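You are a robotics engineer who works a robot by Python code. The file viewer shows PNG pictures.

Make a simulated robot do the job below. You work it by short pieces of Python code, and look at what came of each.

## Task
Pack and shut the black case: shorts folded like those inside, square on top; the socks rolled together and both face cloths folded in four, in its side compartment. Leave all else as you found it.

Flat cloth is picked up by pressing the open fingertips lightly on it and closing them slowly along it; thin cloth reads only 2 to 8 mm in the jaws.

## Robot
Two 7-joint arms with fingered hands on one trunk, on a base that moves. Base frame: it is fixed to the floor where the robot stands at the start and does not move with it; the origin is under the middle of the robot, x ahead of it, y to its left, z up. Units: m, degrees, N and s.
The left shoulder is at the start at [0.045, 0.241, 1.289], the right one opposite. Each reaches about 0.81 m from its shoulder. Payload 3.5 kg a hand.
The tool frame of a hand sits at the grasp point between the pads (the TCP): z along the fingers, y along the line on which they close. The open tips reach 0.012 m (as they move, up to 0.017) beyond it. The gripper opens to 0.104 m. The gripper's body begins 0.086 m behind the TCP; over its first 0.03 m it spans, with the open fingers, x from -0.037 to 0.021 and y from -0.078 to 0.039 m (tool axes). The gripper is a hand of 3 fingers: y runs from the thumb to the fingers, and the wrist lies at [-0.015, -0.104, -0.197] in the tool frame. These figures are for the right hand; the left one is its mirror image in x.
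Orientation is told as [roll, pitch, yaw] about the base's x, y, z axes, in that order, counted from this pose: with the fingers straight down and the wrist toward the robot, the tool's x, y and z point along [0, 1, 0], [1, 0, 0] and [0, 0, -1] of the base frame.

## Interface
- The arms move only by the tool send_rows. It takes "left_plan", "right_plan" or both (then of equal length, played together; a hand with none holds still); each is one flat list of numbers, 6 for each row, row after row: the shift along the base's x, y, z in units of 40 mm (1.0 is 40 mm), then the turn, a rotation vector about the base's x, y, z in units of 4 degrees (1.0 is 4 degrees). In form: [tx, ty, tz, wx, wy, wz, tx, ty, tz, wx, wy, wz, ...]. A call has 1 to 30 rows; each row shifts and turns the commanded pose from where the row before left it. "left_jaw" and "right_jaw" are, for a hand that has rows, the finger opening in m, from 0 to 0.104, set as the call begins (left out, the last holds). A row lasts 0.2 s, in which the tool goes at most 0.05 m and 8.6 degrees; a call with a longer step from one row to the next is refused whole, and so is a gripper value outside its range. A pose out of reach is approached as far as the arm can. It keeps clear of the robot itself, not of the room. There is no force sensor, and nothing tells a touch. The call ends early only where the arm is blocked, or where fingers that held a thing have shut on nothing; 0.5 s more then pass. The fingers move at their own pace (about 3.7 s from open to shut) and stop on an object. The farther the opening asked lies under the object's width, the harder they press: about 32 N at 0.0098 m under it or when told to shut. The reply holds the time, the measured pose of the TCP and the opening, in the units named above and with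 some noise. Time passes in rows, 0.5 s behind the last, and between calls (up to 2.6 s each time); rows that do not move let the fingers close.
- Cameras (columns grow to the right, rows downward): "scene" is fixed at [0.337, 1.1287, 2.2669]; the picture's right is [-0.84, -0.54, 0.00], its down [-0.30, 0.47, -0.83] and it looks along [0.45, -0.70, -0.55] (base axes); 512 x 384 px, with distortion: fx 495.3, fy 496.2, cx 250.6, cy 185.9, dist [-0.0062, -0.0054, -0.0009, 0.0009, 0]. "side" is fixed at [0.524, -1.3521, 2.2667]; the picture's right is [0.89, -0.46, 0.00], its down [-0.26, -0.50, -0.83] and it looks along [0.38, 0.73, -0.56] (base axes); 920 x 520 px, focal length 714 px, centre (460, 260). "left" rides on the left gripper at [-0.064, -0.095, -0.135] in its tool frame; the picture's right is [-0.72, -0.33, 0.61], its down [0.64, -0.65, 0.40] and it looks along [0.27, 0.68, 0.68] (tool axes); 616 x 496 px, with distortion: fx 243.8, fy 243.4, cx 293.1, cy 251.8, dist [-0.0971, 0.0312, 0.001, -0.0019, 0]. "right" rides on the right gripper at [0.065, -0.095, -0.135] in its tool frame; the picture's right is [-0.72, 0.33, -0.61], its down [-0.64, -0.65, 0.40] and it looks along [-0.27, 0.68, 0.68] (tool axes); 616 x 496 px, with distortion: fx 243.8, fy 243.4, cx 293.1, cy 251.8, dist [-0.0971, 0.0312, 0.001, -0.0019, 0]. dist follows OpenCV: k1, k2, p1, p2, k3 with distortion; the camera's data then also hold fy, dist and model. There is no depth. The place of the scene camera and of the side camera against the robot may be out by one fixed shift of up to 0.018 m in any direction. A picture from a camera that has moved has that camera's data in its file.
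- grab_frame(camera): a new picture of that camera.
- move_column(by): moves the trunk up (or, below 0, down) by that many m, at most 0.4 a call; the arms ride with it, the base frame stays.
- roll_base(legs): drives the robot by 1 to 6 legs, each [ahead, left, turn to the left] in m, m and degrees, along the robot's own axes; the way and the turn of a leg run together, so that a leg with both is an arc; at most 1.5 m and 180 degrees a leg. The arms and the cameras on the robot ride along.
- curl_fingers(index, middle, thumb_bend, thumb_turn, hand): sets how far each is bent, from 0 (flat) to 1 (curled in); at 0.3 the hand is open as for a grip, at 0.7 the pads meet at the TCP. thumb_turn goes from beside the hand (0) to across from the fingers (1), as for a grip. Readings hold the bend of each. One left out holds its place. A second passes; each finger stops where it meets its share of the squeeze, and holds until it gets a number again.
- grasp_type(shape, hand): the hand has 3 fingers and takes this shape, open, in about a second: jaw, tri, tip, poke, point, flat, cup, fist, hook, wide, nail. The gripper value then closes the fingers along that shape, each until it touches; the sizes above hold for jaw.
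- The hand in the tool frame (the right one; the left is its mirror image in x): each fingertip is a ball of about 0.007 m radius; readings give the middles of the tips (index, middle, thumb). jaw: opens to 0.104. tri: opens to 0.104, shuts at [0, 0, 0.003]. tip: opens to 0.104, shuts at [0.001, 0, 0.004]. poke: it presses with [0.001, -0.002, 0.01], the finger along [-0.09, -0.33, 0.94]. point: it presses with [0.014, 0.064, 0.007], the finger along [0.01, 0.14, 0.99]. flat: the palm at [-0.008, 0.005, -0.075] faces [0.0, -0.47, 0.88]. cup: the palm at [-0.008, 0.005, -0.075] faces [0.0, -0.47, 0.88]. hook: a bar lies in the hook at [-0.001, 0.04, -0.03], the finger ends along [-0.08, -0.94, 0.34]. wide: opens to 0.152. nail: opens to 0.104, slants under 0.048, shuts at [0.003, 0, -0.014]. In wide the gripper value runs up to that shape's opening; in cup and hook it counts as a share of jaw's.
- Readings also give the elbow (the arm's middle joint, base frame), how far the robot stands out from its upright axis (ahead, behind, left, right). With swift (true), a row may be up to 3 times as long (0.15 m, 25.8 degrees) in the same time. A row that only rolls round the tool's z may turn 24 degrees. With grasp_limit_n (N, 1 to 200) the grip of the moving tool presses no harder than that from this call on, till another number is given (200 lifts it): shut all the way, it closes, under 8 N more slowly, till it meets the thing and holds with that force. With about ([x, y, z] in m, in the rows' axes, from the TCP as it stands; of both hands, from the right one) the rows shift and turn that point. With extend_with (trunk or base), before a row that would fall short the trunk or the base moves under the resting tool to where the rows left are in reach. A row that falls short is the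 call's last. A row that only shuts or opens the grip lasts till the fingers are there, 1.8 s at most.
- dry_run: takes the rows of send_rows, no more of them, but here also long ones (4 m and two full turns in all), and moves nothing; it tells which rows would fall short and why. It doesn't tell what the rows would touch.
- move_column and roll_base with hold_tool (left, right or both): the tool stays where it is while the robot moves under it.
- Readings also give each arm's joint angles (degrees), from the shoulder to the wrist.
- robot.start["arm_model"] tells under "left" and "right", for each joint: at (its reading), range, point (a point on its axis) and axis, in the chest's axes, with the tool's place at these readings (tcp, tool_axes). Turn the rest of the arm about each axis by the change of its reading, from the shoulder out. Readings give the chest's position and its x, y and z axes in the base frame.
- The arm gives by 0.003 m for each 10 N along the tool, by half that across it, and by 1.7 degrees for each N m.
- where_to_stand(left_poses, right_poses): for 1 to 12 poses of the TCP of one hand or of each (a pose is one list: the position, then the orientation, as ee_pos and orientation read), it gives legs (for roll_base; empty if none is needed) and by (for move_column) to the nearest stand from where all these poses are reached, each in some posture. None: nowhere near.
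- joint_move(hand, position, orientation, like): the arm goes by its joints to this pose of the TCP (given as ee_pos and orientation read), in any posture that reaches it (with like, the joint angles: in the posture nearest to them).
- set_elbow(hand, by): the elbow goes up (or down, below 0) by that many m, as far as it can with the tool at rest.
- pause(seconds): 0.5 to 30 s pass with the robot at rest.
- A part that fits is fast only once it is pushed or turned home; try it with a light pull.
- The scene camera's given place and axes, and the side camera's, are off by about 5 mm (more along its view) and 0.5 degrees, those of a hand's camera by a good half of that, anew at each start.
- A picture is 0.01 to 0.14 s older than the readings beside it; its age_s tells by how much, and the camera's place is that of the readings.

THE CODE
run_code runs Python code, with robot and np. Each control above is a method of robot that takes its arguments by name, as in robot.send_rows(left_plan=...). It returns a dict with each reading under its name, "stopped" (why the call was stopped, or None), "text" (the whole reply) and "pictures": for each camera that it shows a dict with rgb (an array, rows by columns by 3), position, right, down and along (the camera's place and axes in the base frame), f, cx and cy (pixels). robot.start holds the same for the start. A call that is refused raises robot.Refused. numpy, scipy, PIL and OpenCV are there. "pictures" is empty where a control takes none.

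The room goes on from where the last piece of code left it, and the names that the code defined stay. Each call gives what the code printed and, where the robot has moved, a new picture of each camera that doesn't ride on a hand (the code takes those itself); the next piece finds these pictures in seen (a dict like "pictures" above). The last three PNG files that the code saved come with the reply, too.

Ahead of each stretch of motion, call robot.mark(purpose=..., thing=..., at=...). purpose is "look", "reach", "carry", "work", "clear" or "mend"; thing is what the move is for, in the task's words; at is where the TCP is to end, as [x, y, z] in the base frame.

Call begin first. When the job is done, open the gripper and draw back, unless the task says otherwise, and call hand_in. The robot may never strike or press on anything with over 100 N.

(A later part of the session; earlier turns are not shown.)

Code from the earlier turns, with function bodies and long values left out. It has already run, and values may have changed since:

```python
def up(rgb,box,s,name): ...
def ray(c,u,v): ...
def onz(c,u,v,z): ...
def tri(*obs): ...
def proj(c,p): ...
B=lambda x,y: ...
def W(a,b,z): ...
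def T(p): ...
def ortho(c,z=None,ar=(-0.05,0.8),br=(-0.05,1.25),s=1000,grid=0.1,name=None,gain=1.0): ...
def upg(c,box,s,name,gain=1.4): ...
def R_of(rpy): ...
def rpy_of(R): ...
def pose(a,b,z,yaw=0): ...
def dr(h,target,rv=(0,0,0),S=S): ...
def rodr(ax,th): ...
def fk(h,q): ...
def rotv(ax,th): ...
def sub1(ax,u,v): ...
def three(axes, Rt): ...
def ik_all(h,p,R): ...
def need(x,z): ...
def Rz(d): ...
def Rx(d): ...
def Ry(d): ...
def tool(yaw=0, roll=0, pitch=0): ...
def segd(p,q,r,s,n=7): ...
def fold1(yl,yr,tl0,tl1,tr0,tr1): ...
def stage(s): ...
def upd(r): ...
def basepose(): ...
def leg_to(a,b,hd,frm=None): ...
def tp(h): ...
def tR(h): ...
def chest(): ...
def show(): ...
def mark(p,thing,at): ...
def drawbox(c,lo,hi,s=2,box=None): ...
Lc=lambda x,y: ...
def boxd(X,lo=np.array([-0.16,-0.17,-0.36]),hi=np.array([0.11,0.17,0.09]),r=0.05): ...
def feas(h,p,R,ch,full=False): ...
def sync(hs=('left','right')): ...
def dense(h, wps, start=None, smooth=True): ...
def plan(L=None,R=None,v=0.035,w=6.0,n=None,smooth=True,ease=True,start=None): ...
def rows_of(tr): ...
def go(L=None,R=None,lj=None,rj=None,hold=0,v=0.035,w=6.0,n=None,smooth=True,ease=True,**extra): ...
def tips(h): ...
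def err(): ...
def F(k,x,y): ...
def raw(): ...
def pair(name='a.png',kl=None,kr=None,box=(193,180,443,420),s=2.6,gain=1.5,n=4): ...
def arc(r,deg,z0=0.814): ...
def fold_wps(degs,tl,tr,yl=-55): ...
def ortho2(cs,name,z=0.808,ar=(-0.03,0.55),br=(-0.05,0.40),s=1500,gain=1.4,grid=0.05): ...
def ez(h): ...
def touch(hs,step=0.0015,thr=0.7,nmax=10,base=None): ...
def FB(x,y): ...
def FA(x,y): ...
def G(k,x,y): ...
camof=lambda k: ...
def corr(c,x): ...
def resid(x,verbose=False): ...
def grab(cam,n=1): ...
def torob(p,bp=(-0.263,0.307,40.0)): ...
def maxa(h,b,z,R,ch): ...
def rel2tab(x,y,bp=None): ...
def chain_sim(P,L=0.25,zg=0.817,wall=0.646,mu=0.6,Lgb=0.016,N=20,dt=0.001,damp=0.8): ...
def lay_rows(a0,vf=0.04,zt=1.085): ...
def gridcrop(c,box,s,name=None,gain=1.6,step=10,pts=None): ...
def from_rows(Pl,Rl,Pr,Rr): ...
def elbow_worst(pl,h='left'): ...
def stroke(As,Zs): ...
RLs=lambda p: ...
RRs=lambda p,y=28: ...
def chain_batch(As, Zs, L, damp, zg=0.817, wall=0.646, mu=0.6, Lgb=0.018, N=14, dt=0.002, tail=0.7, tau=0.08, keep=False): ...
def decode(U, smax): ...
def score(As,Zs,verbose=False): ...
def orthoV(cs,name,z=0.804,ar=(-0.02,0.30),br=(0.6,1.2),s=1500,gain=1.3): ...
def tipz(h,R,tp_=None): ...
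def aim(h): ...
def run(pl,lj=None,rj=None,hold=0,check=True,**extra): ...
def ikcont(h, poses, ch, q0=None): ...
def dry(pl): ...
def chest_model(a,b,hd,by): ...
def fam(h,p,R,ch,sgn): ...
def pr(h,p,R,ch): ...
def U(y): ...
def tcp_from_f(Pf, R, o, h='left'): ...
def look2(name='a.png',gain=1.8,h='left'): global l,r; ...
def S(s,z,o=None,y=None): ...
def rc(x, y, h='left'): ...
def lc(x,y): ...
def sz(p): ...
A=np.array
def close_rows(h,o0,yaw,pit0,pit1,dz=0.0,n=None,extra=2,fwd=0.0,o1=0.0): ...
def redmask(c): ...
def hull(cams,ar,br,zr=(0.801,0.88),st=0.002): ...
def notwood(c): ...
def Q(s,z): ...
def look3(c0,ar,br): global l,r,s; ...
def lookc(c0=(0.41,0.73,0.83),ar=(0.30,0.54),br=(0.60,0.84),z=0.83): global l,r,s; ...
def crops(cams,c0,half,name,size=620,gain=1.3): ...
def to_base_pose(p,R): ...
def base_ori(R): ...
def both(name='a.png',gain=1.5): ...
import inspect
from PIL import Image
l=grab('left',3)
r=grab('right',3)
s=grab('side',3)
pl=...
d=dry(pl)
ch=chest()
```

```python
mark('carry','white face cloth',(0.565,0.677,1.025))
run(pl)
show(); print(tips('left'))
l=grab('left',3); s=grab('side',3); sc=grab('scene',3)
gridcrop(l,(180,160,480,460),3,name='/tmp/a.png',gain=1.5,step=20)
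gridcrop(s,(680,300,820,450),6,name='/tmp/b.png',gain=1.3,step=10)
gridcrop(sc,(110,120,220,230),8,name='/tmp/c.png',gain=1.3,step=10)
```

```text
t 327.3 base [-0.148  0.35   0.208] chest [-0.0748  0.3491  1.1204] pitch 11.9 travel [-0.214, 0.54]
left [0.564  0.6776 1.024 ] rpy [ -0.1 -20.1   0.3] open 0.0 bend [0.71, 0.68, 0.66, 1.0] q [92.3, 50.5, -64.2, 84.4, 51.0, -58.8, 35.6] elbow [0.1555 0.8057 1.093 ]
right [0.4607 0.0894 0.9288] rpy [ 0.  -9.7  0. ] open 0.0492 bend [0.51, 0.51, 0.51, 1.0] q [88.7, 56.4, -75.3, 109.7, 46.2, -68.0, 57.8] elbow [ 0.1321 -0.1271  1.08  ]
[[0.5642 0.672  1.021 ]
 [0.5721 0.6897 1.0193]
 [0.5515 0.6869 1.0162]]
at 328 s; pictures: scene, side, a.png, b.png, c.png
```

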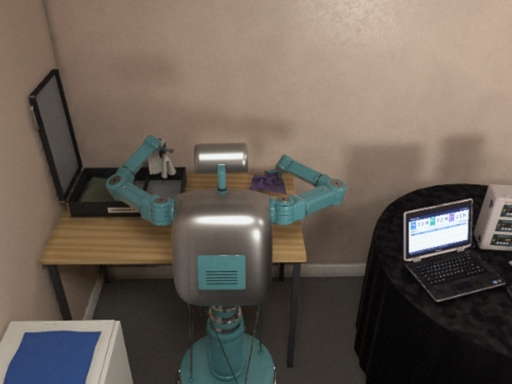

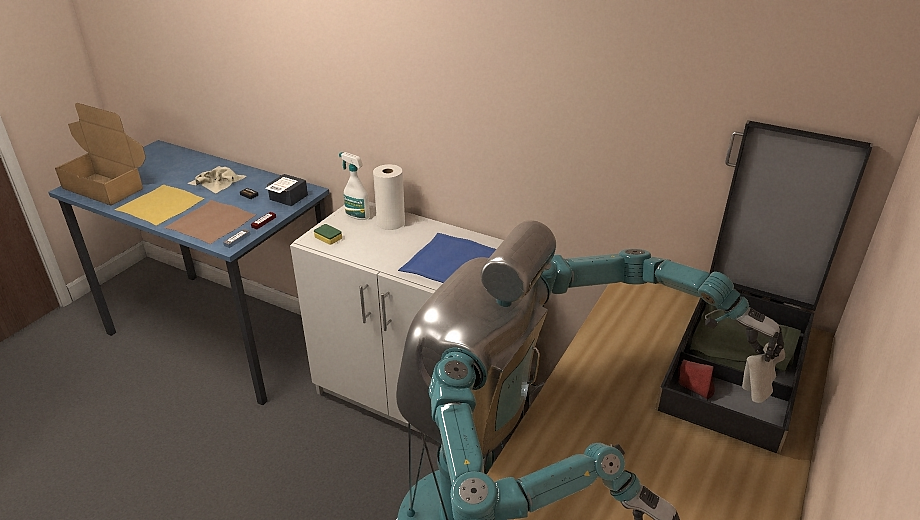

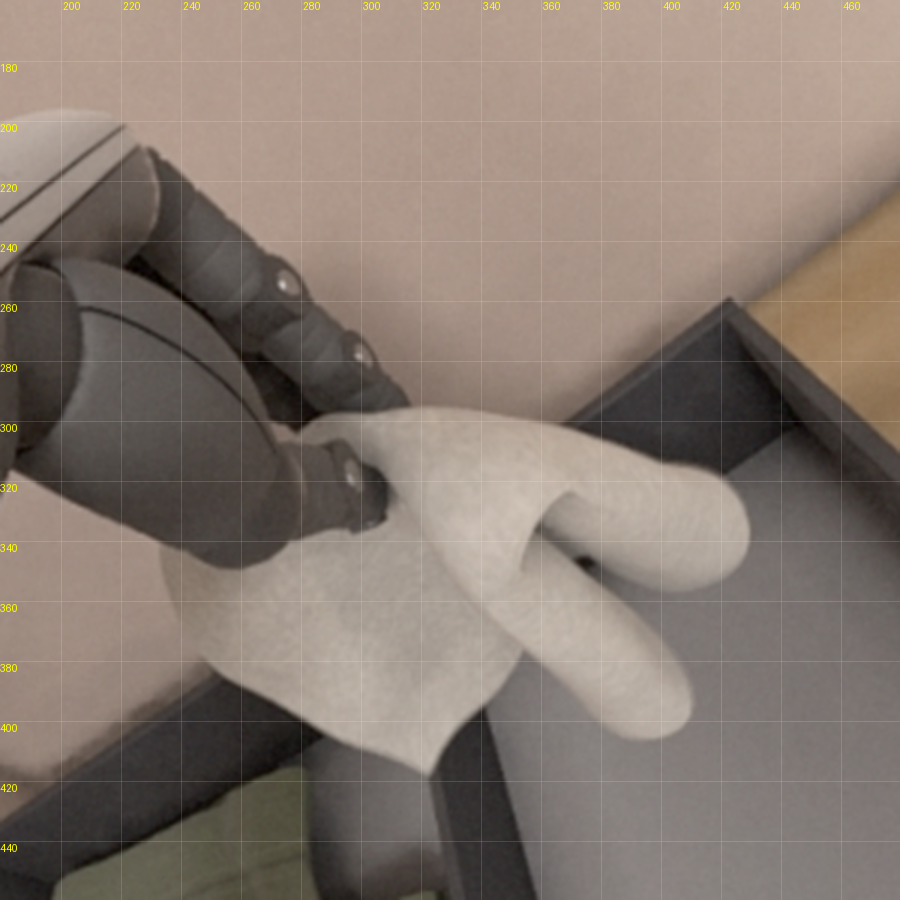

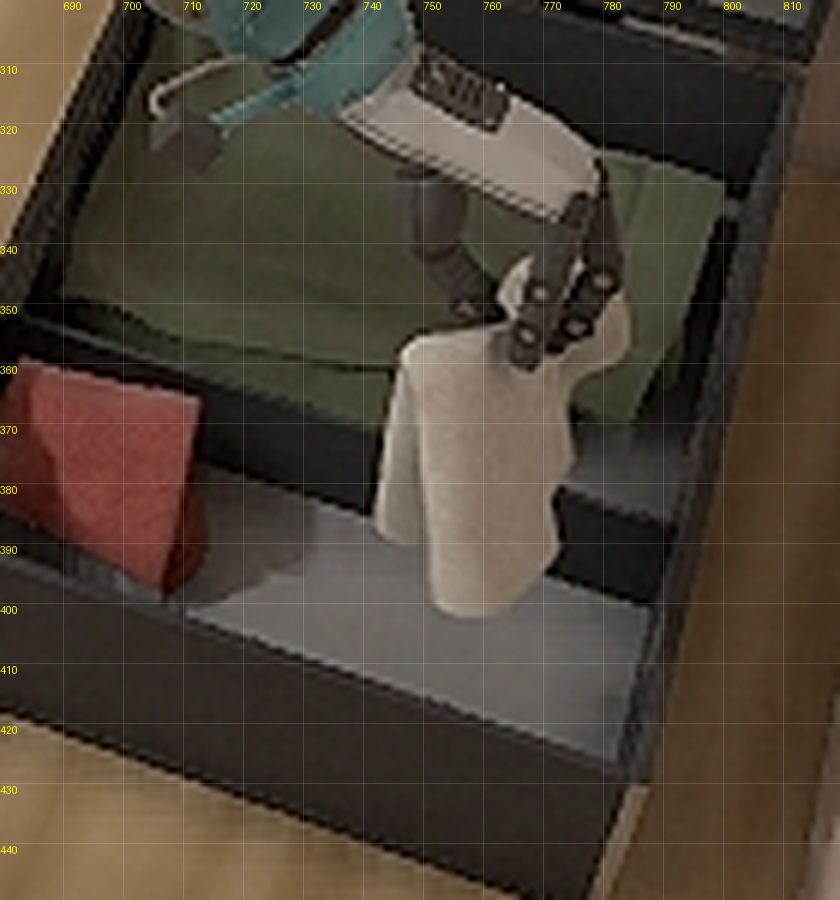

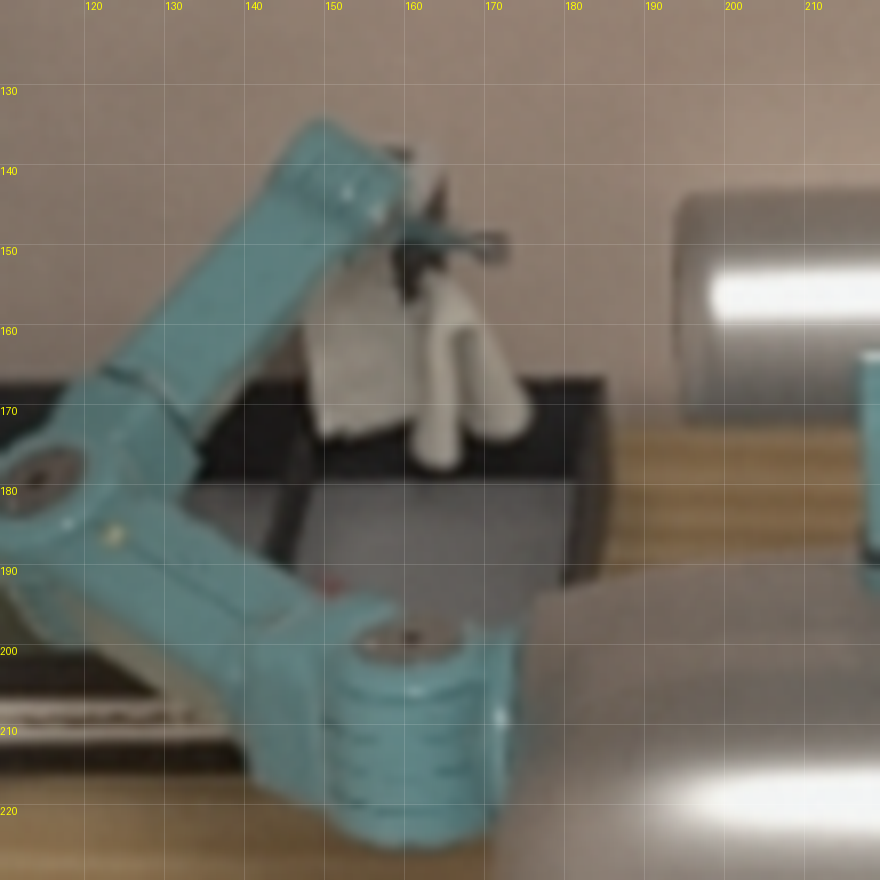

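```python
def t3(*a):
    o=tri(*a)
    p=o[0] if isinstance(o,tuple) else o
    return np.round(T(p),3), (o[1] if isinstance(o,tuple) else None)
print('near fold corner',t3((sc,164,177),(s,745,388),(l,401,400)))
print('far fold corner',t3((sc,172.5,173),(s,756,401),(l,420,345)))
print('near free corner',t3((sc,149.7,174),(l,322,418)))
print('apex',t3((sc,166,158.5),(s,747.5,358),(l,358,335)))
print('top of ridge', t3((s,764,347),(l,293,299)))
gridcrop(l,(200,260,460,440),5,name='/tmp/a.png',gain=1.5,step=10)
```

```text
near fold corner (array([0.535, 0.678, 0.898]), [0.004, 0.0035, 0.0022])
far fold corner (array([0.569, 0.639, 0.9  ]), [0.0046, 0.0029, 0.004])
near free corner (array([0.545, 0.753, 0.914]), [0.0009, 0.0009])
apex (array([0.519, 0.652, 1.017]), [0.0055, 0.0016, 0.0043])
top of ridge (array([0.548, 0.674, 1.043]), [0.0047, 0.0047])
at 328 s; pictures: a.png
```

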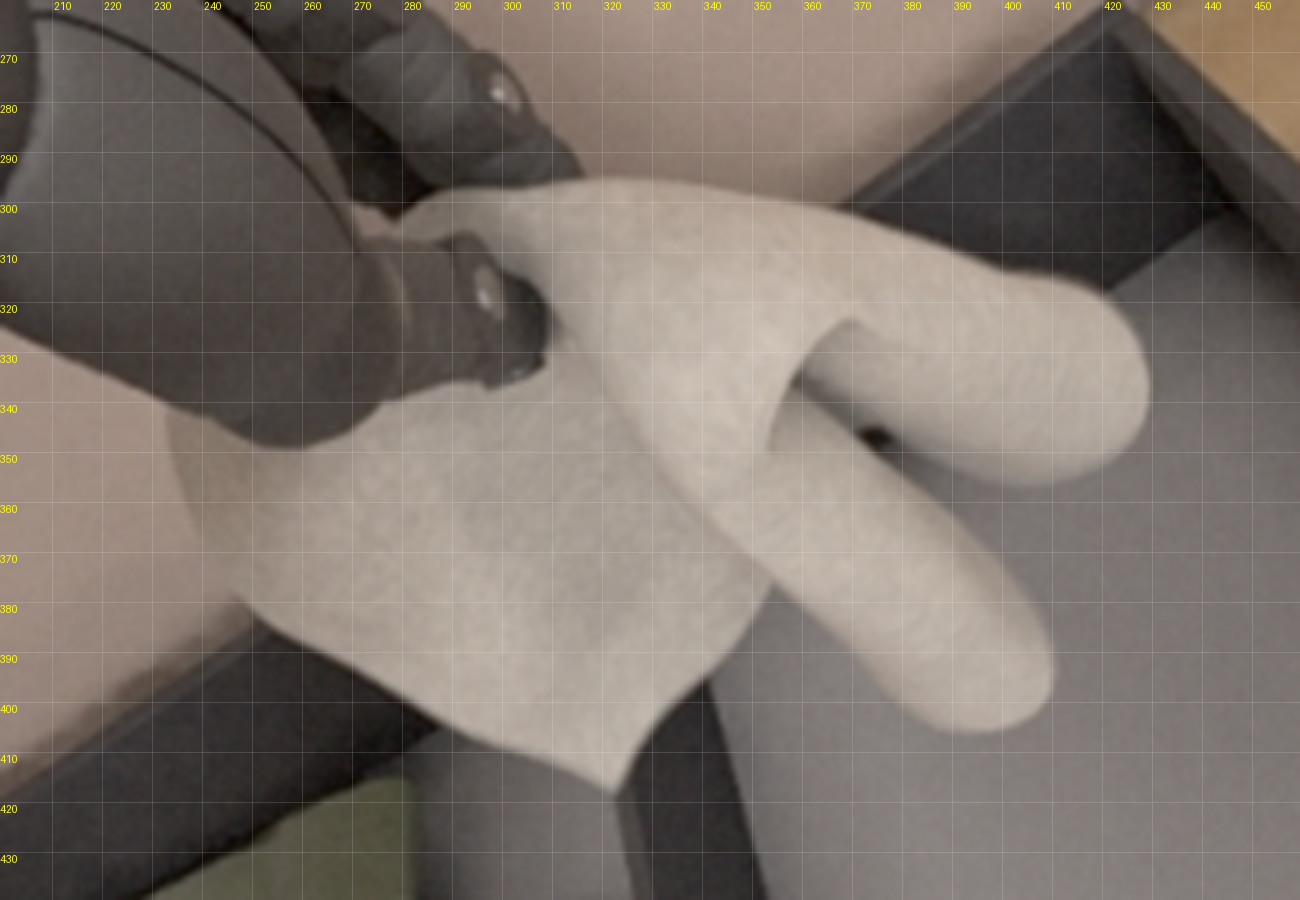

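```python
for nm,(u,v),z in [('bump1',(775,378),0.912),('bump2',(772,391),0.905),('bottom',(764,400),0.902),('ridge left end',(782,350),1.02)]:
    print(nm,np.round(T(onz(s,u,v,z)),3))
print('ridge left', t3((sc,148,158),(s,781,352),(l,234,350)))
import matplotlib
matplotlib.use('Agg')
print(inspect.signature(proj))
for p in [(0.545,0.753,0.914),(0.535,0.678,0.898),(0.569,0.639,0.9)]:
    print(p,np.round(proj(s,W(*p)),1))
ch=chest()
for p,R in [((0.50,0.69,0.95),tool(28,0,-10)),((0.54,0.69,0.90),tool(28,0,-5)),((0.59,0.69,0.838),tool(28,0,0)),((0.59,0.69,0.838),tool(28,0,-10)),((0.59,0.69,0.838),tool(0,0,0))]:
    print(p, feas('left',A(p),R,ch))
```

```text
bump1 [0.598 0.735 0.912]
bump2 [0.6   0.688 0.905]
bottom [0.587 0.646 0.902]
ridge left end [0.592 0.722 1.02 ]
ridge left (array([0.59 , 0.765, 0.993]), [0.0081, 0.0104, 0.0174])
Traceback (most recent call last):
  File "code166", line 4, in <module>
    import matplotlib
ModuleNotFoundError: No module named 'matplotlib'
at 328 s; pictures: none, as the robot has not moved
```

```python
ch=chest()
for p,R in [((0.478,0.664,0.945),tool(30,0,-10)),((0.54,0.67,0.90),tool(30,0,-5)),((0.598,0.676,0.838),tool(30,0,0)),((0.598,0.676,0.838),tool(30,0,-8))]:
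    print(p, feas('left',A(p),R,ch))
plA=plan(L=[(A([0.50,0.668,1.012]),tool(18,0,-14)),(A([0.472,0.664,0.985]),tool(30,0,-8))],v=0.025,w=6)
print(dry(plA))
plAll=plan(L=[(A([0.50,0.668,1.012]),tool(18,0,-14)),(A([0.472,0.664,0.985]),tool(30,0,-8)),(A([0.478,0.664,0.945]),tool(30,0,-7)),(A([0.535,0.67,0.90]),tool(30,0,-5)),(A([0.598,0.676,0.838]),tool(30,0,-4))],v=0.025,w=6)
print(dry(plAll), elbow_worst(plAll).max())
```

```text
(0.478, 0.664, 0.945) (np.float64(37.41873255230155), np.float64(0.4074580609851456))
(0.54, 0.67, 0.9) (np.float64(45.37837987062977), np.float64(0.48470986305713504))
(0.598, 0.676, 0.838) (np.float64(39.24078381564351), np.float64(0.5631386534160285))
(0.598, 0.676, 0.838) (np.float64(52.36237911498378), np.float64(0.5422996334761538))
every row is in reach
every row is in reach 0.819
at 328 s; pictures: scene, side
```

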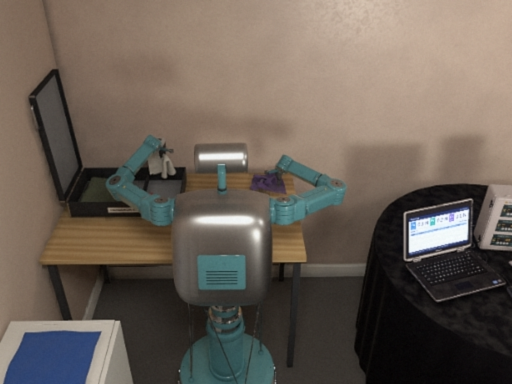

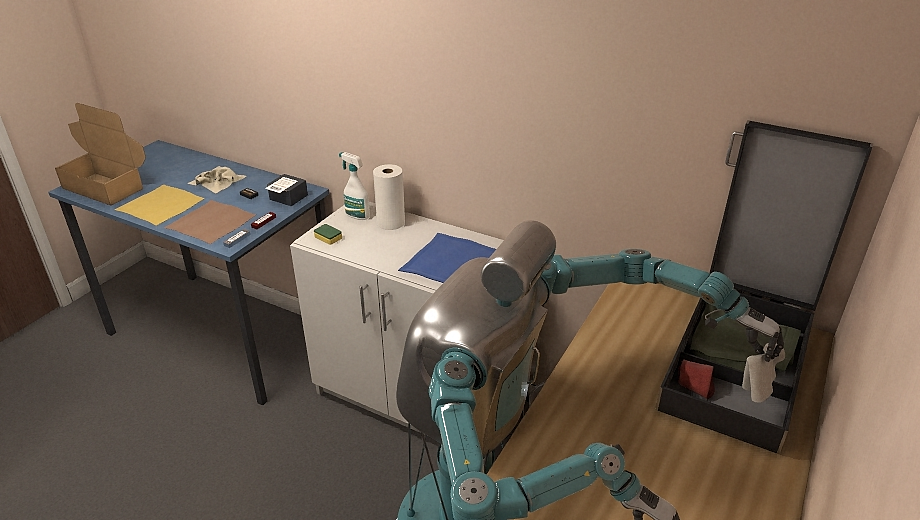

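```python
mark('carry','white face cloth',(0.472,0.664,0.985))
run(plA)
show(); print(tips('left'))
l=grab('left',3); s=grab('side',3); sc=grab('scene',3)
gridcrop(l,(200,240,480,480),4,name='/tmp/a.png',gain=1.5,step=20)
gridcrop(s,(660,310,800,450),6,name='/tmp/b.png',gain=1.3,step=10)
gridcrop(sc,(110,130,220,240),8,name='/tmp/c.png',gain=1.3,step=10)
```

```text
t 330.1 base [-0.148  0.35   0.208] chest [-0.0746  0.3491  1.1197] pitch 11.9 travel [-0.214, 0.54]
left [0.4711 0.6639 0.9844] rpy [-0.1 -8.1 30.1] open 0.0 bend [0.72, 0.68, 0.66, 1.0] q [92.3, 49.6, -67.7, 102.4, 42.3, -95.1, 72.7] elbow [0.1591 0.8022 1.09  ]
right [0.4607 0.0894 0.9289] rpy [ 0.  -9.7  0. ] open 0.0492 bend [0.51, 0.51, 0.51, 1.0] q [88.8, 56.4, -75.2, 109.7, 46.3, -68.1, 57.8] elbow [ 0.1321 -0.1271  1.08  ]
[[0.4718 0.6572 0.9818]
 [0.4711 0.6777 0.9781]
 [0.4534 0.6666 0.9798]]
at 330 s; pictures: scene, side, a.png, b.png, c.png
```

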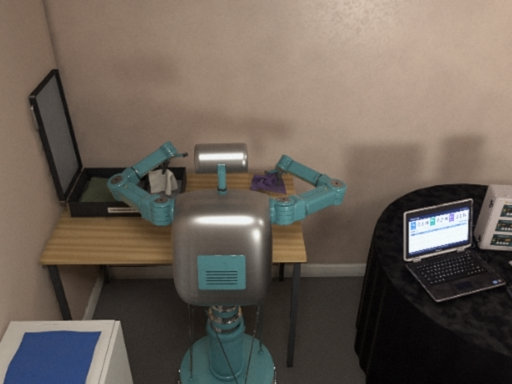

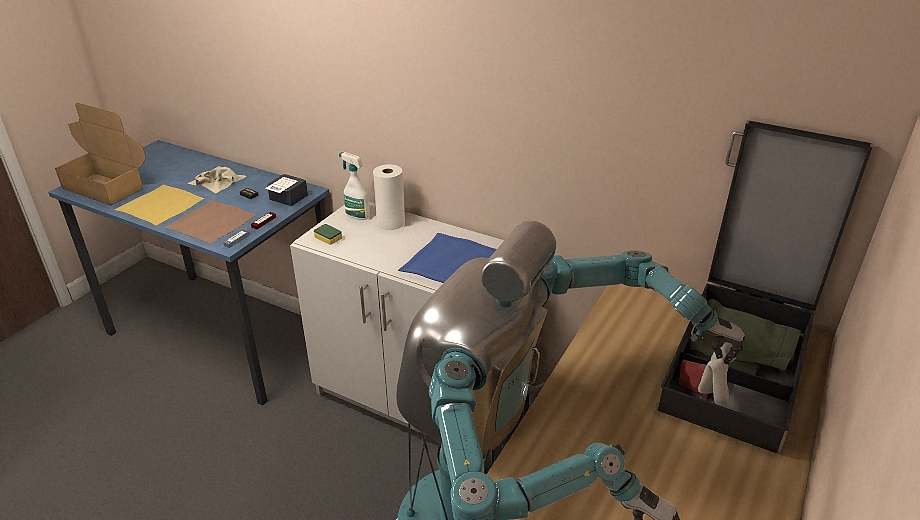

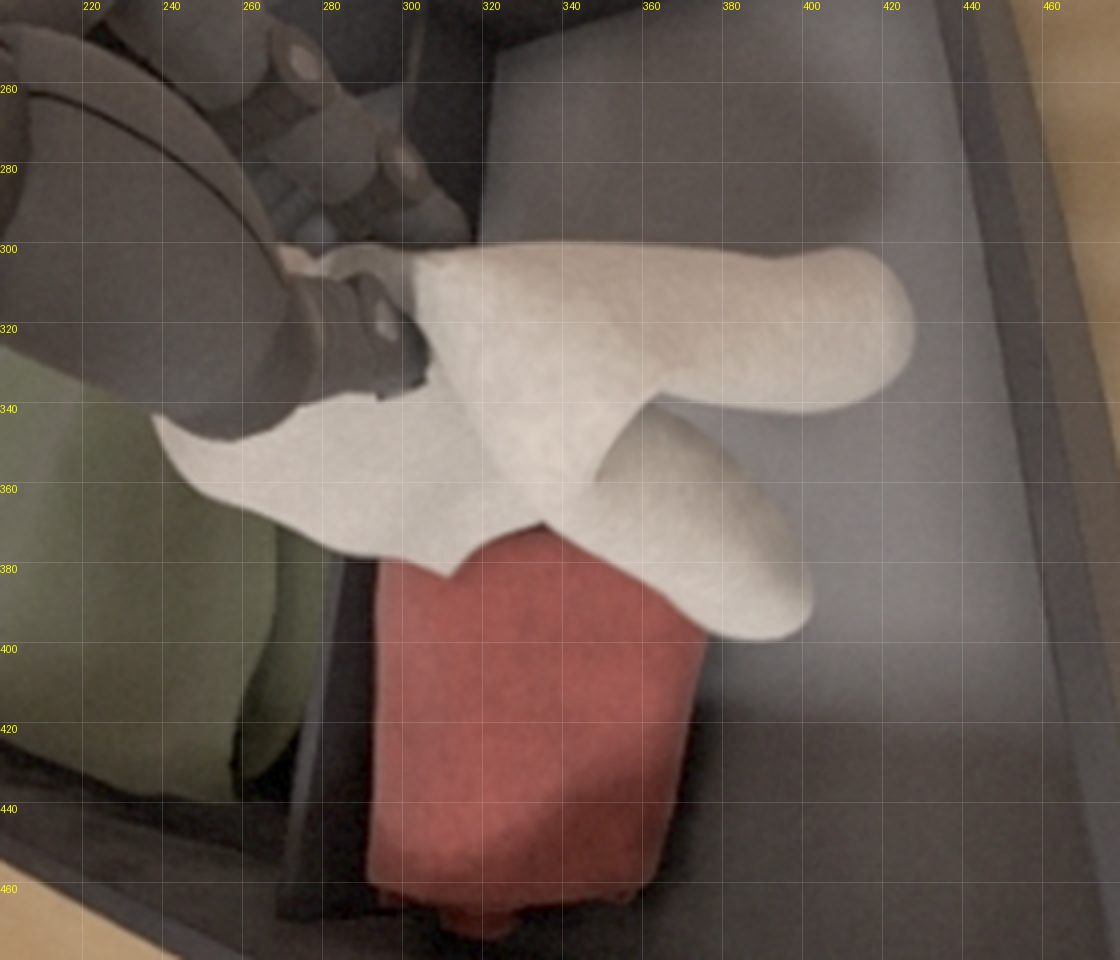

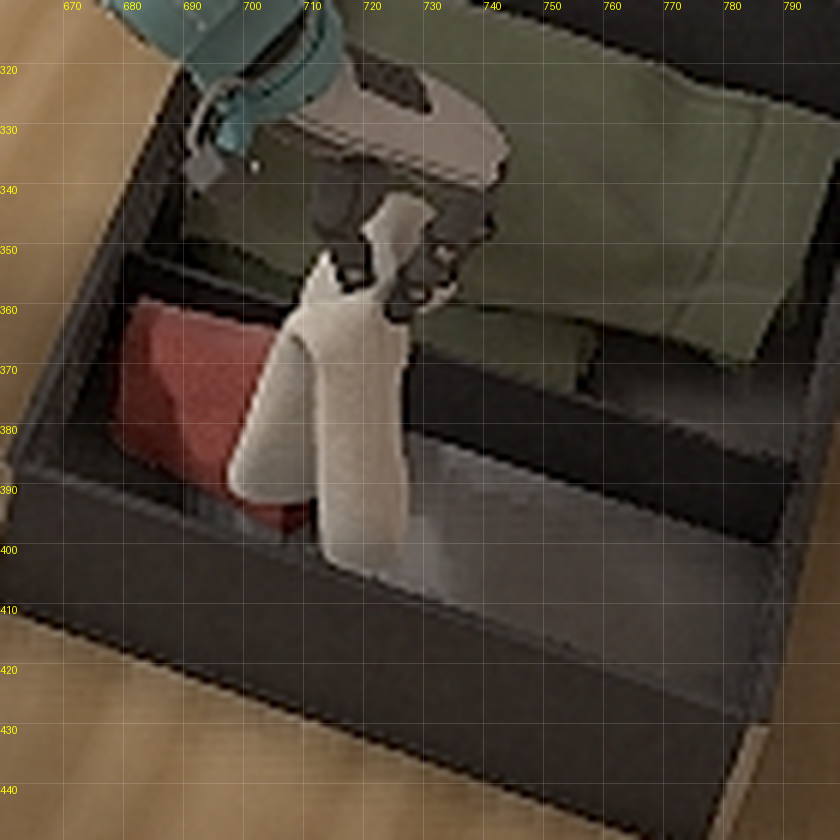

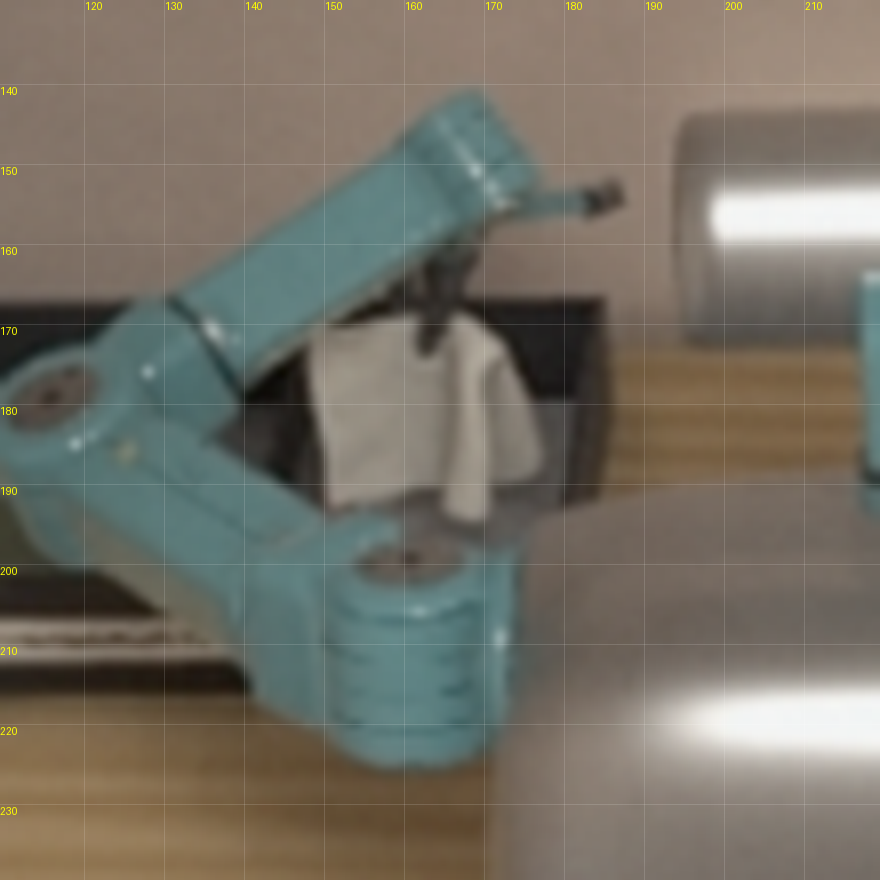

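```python
print('near fold corner',t3((sc,167.5,193.5),(s,699,390),(l,395,394)))
print('far fold corner',t3((sc,175,188),(s,719,402),(l,422,322)))
print('near free corner',t3((sc,150.8,192.5),(l,311,383)))
print('apex',t3((sc,171,173),(s,708,363),(l,355,345)))
```

```text
near fold corner (array([0.426, 0.645, 0.867]), [0.0069, 0.0039, 0.0032])
far fold corner (array([0.485, 0.617, 0.868]), [0.0031, 0.0019, 0.0044])
near free corner (array([0.428, 0.733, 0.876]), [0.0023, 0.0023])
apex (array([0.435, 0.62 , 0.986]), [0.0039, 0.0033, 0.0041])
at 330 s; pictures: none, as the robot has not moved
```

```python
mark('carry','white face cloth',(0.60,0.678,0.84))
go(L=[(A([0.474,0.664,0.947]),tool(30,0,-8)),(A([0.484,0.664,0.926]),tool(30,0,-7)),(A([0.512,0.667,0.907]),tool(30,0,-6)),(A([0.547,0.671,0.884]),tool(30,0,-5)),(A([0.579,0.675,0.858]),tool(30,0,-4)),(A([0.60,0.678,0.841]),tool(30,0,-4))],v=0.016,w=5)
show(); print(tips('left'),ez('left'))
l=grab('left',3); s=grab('side',3); sc=grab('scene',3)
gridcrop(l,(180,220,520,496),3,name='/tmp/a.png',gain=1.5,step=20)
gridcrop(s,(670,330,810,450),7,name='/tmp/b.png',gain=1.3,step=10)
ortho2([s,l],'/tmp/c.png',z=0.825,ar=(0.40,0.68),br=(0.56,0.82),s=2200,gain=1.4)
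```

```text
t 334.3 base [-0.148  0.35   0.208] chest [-0.075   0.3491  1.1206] pitch 11.9 travel [-0.214, 0.54]
left [0.5992 0.6785 0.8402] rpy [ 0.  -4.1 30.1] open 0.0 bend [0.72, 0.68, 0.67, 1.0] q [85.5, 26.3, -71.1, 47.9, 37.5, -63.5, 58.2] elbow [0.2183 0.6984 1.046 ]
right [0.4606 0.0894 0.9289] rpy [ 0.  -9.7  0. ] open 0.0492 bend [0.51, 0.51, 0.51, 1.0] q [88.7, 56.4, -75.3, 109.7, 46.2, -67.9, 57.8] elbow [ 0.1321 -0.1271  1.08  ]
[[0.5997 0.6717 0.8378]
 [0.5988 0.6921 0.8334]
 [0.5813 0.6819 0.8364]] -0.8000000000001339
at 334 s; pictures: scene, side, a.png, b.png, c.png
```

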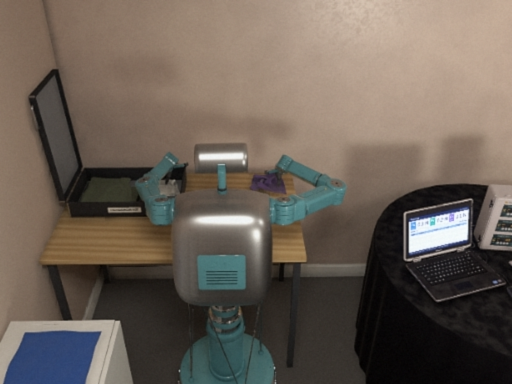

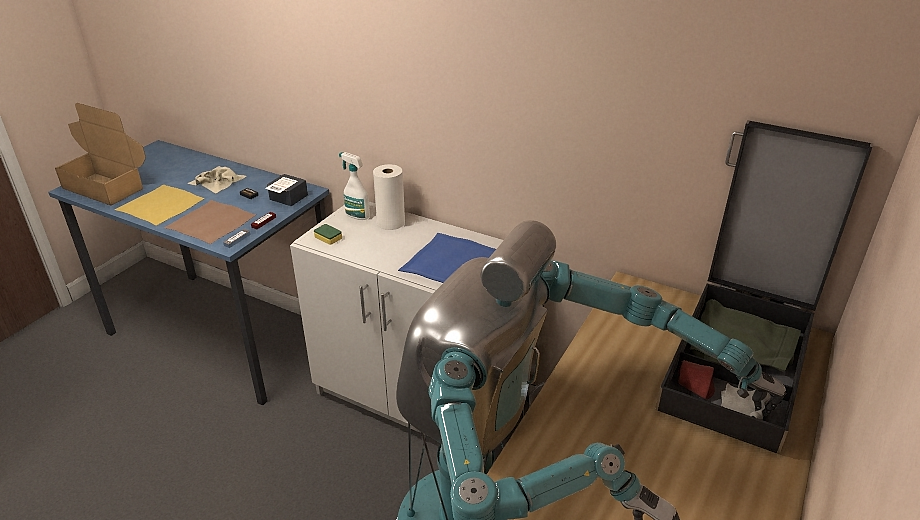

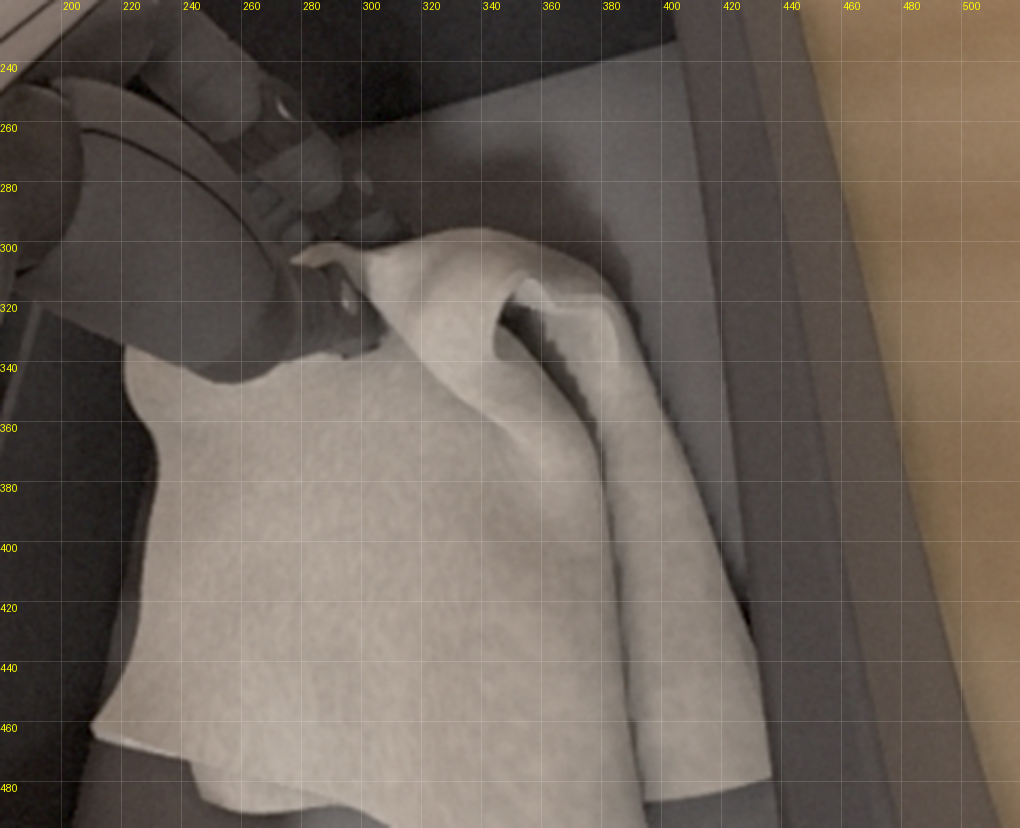

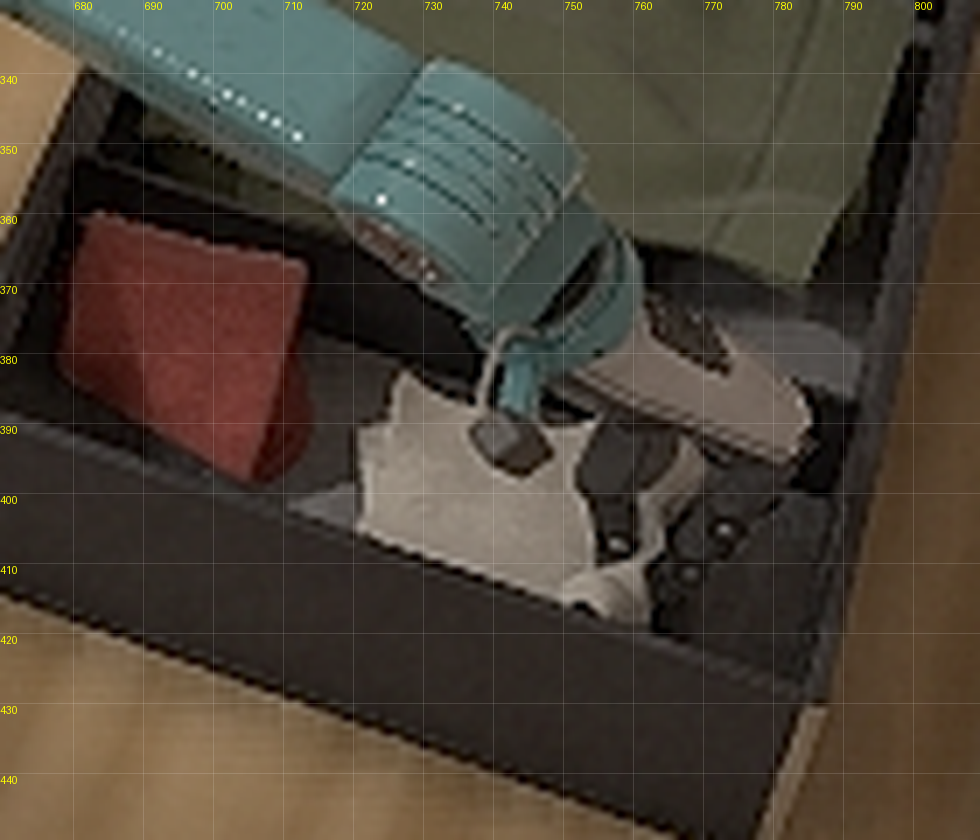

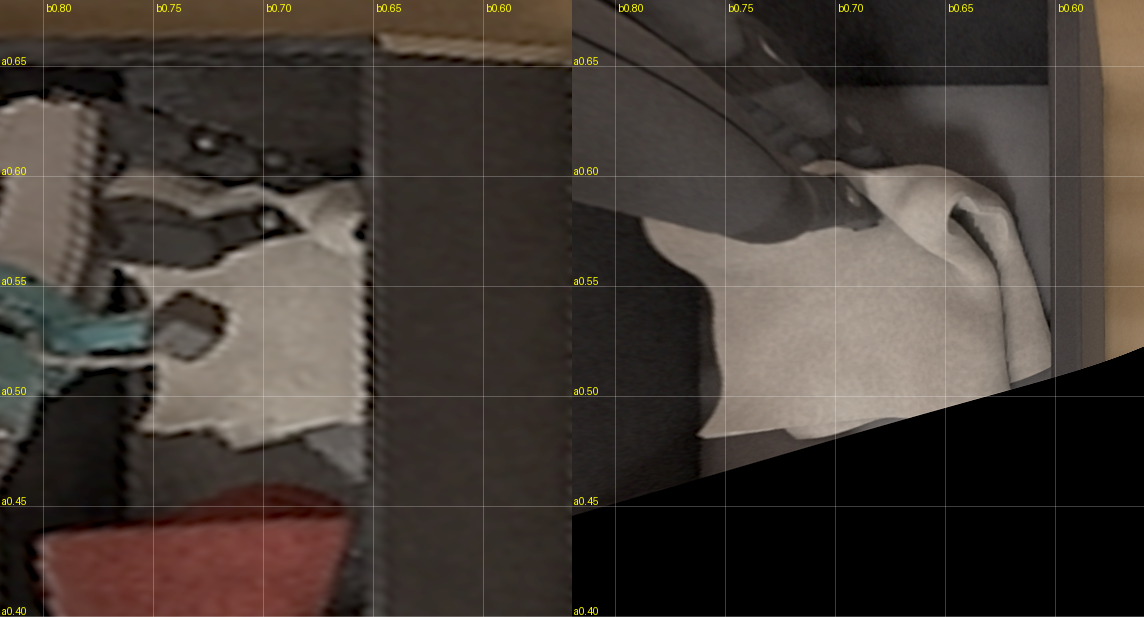

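```python
print([ (j.get('range')) for j in robot.start['arm_model']['left']['joints']] if 'joints' in robot.start['arm_model']['left'] else robot.start['arm_model']['left'].keys())
for yw in (48,55):
    up=[(A([0.575,0.675,0.868]),tool(33,0,-4)),(A([0.53,0.671,0.915]),tool((33+yw)/2,0,-4)),(A([0.485,0.668,0.975]),tool(yw,0,-4))]
    dn=[(A([0.482,0.668,0.93]),tool(yw,0,-4)),(A([0.547,0.671,0.884]),tool(yw-5,0,-4)),(A([0.603,0.675,0.841]),tool(35,0,-4))]
    p_=plan(L=up+dn,v=0.025,w=5); print(yw,dry(p_))
    q=ikcont('left',up+dn,chest())
    print(np.round(q[0] if isinstance(q,tuple) else q,0))
```

```text
dict_keys(['at', 'range', 'point', 'axis', 'slides', 'tcp', 'tool_axes'])
48 every row is in reach
30.0
55 every row is in reach
27.0
at 334 s; pictures: scene, side
```

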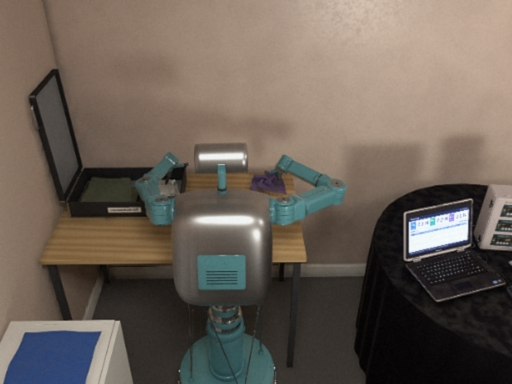

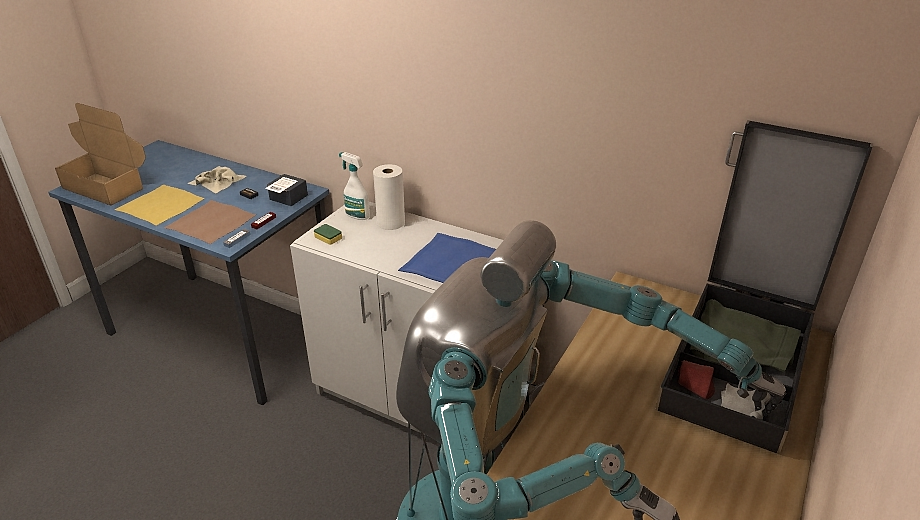

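```python
mark('mend','white face cloth',(0.485,0.668,0.975))
go(L=up,v=0.025,w=5)
show(); print(tips('left'))
l=grab('left',3); s=grab('side',3); sc=grab('scene',3)
gridcrop(l,(200,240,480,480),4,name='/tmp/a.png',gain=1.5,step=20)
gridcrop(s,(660,310,800,450),6,name='/tmp/b.png',gain=1.3,step=10)
gridcrop(sc,(110,130,220,240),8,name='/tmp/c.png',gain=1.3,step=10)
```

```text
t 336.6 base [-0.148  0.35   0.208] chest [-0.0747  0.349   1.1203] pitch 11.9 travel [-0.214, 0.54]
left [0.4841 0.668  0.9737] rpy [-0.1 -3.7 55.3] open 0.0 bend [0.73, 0.68, 0.67, 1.0] q [92.8, 37.6, -66.8, 86.3, 38.4, -110.0, 87.1] elbow [0.1987 0.7528 1.087 ]
right [0.4608 0.0893 0.9287] rpy [ 0.  -9.7  0. ] open 0.0492 bend [0.51, 0.51, 0.51, 1.0] q [88.7, 56.4, -75.3, 109.7, 46.2, -68.0, 57.8] elbow [ 0.1321 -0.1271  1.08  ]
[[0.4865 0.6603 0.9721]
 [0.478  0.6801 0.9669]
 [0.4657 0.664  0.9704]]
at 337 s; pictures: scene, side, a.png, b.png, c.png
```

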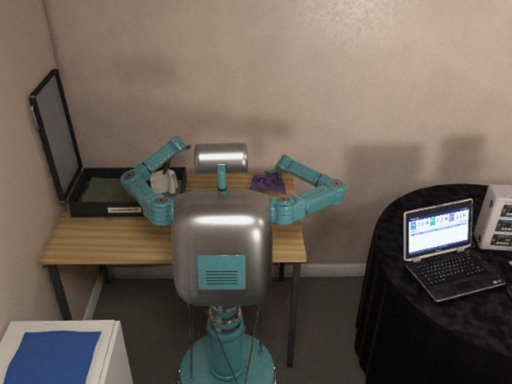

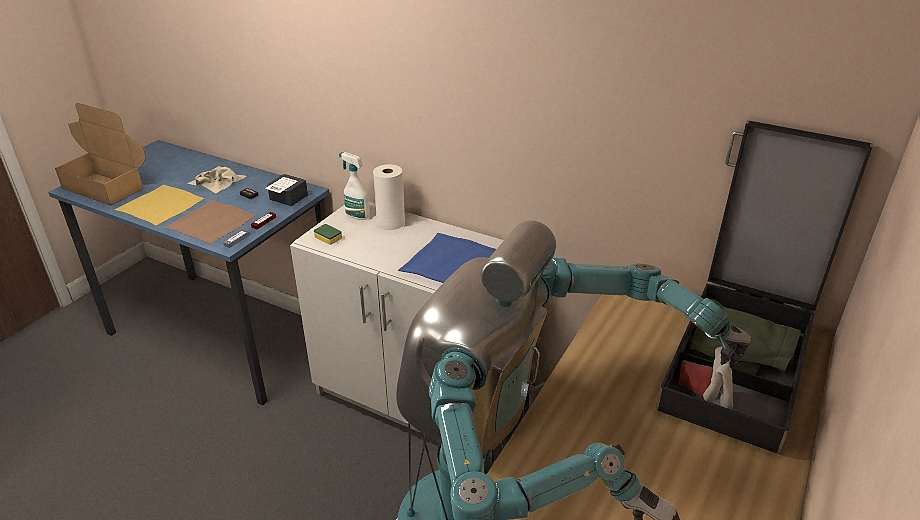

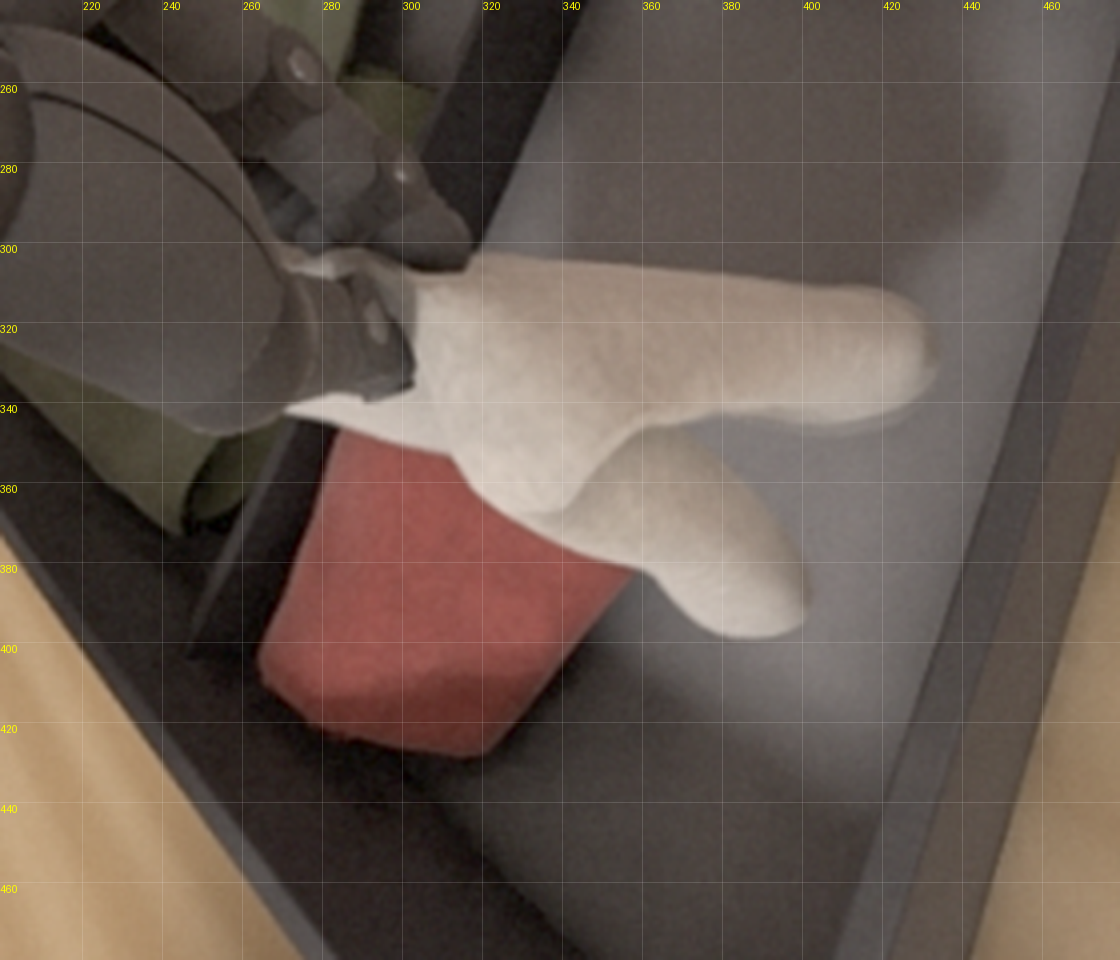

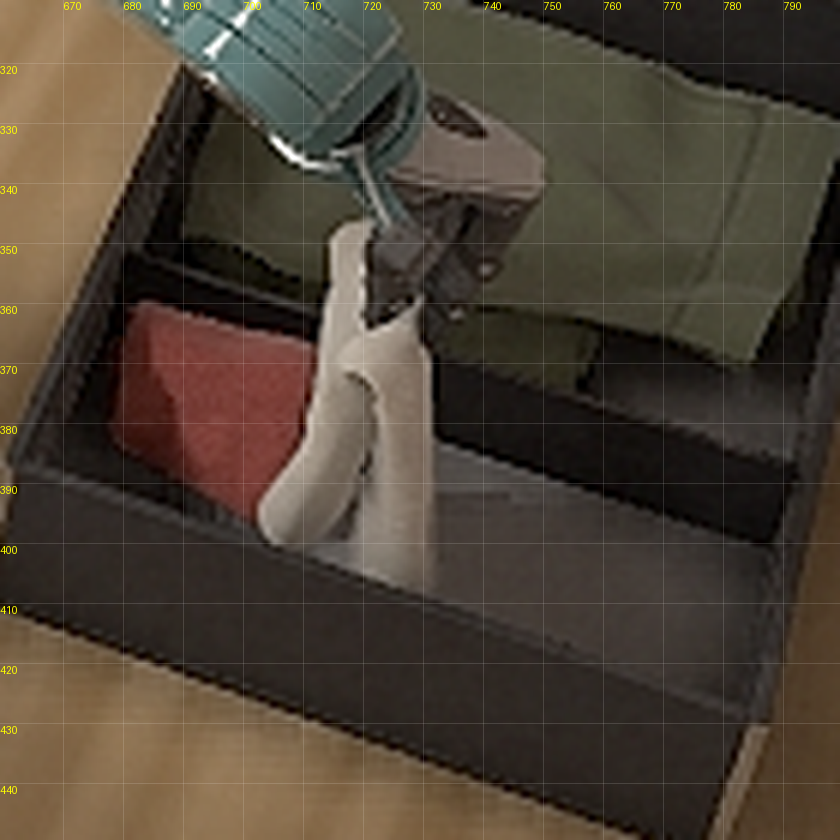

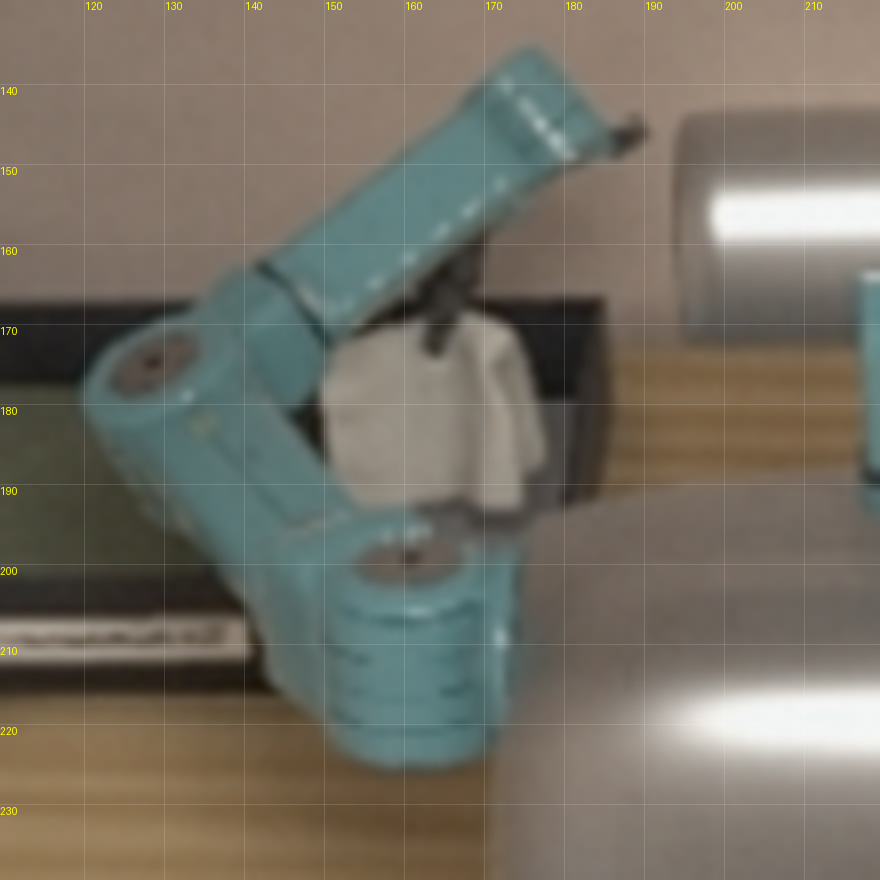

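```python
print('near fold corner',t3((sc,172,192.5),(s,705,398),(l,393,393)))
print('far fold corner',t3((sc,175.5,188),(l,426,329)))
print('apex',t3((sc,173,172),(s,718,369),(l,345,358)))
print('near free corner?',np.round(T(onz(sc,154,193,0.865)),3), np.round(T(onz(l,270,342,0.865)),3))
print('ridge left',t3((sc,150.5,173),(s,716,348)))
```

```text
near fold corner (array([0.447, 0.627, 0.861]), [0.0052, 0.0021, 0.0033])
far fold corner (array([0.512, 0.621, 0.848]), [0.0012, 0.0012])
apex (array([0.462, 0.617, 0.976]), [0.0006, 0.0031, 0.0034])
near free corner? [0.442 0.722 0.865] [0.422 0.787 0.865]
ridge left (array([0.439, 0.719, 0.976]), [0.0113, 0.0113])
at 337 s; pictures: none, as the robot has not moved
```

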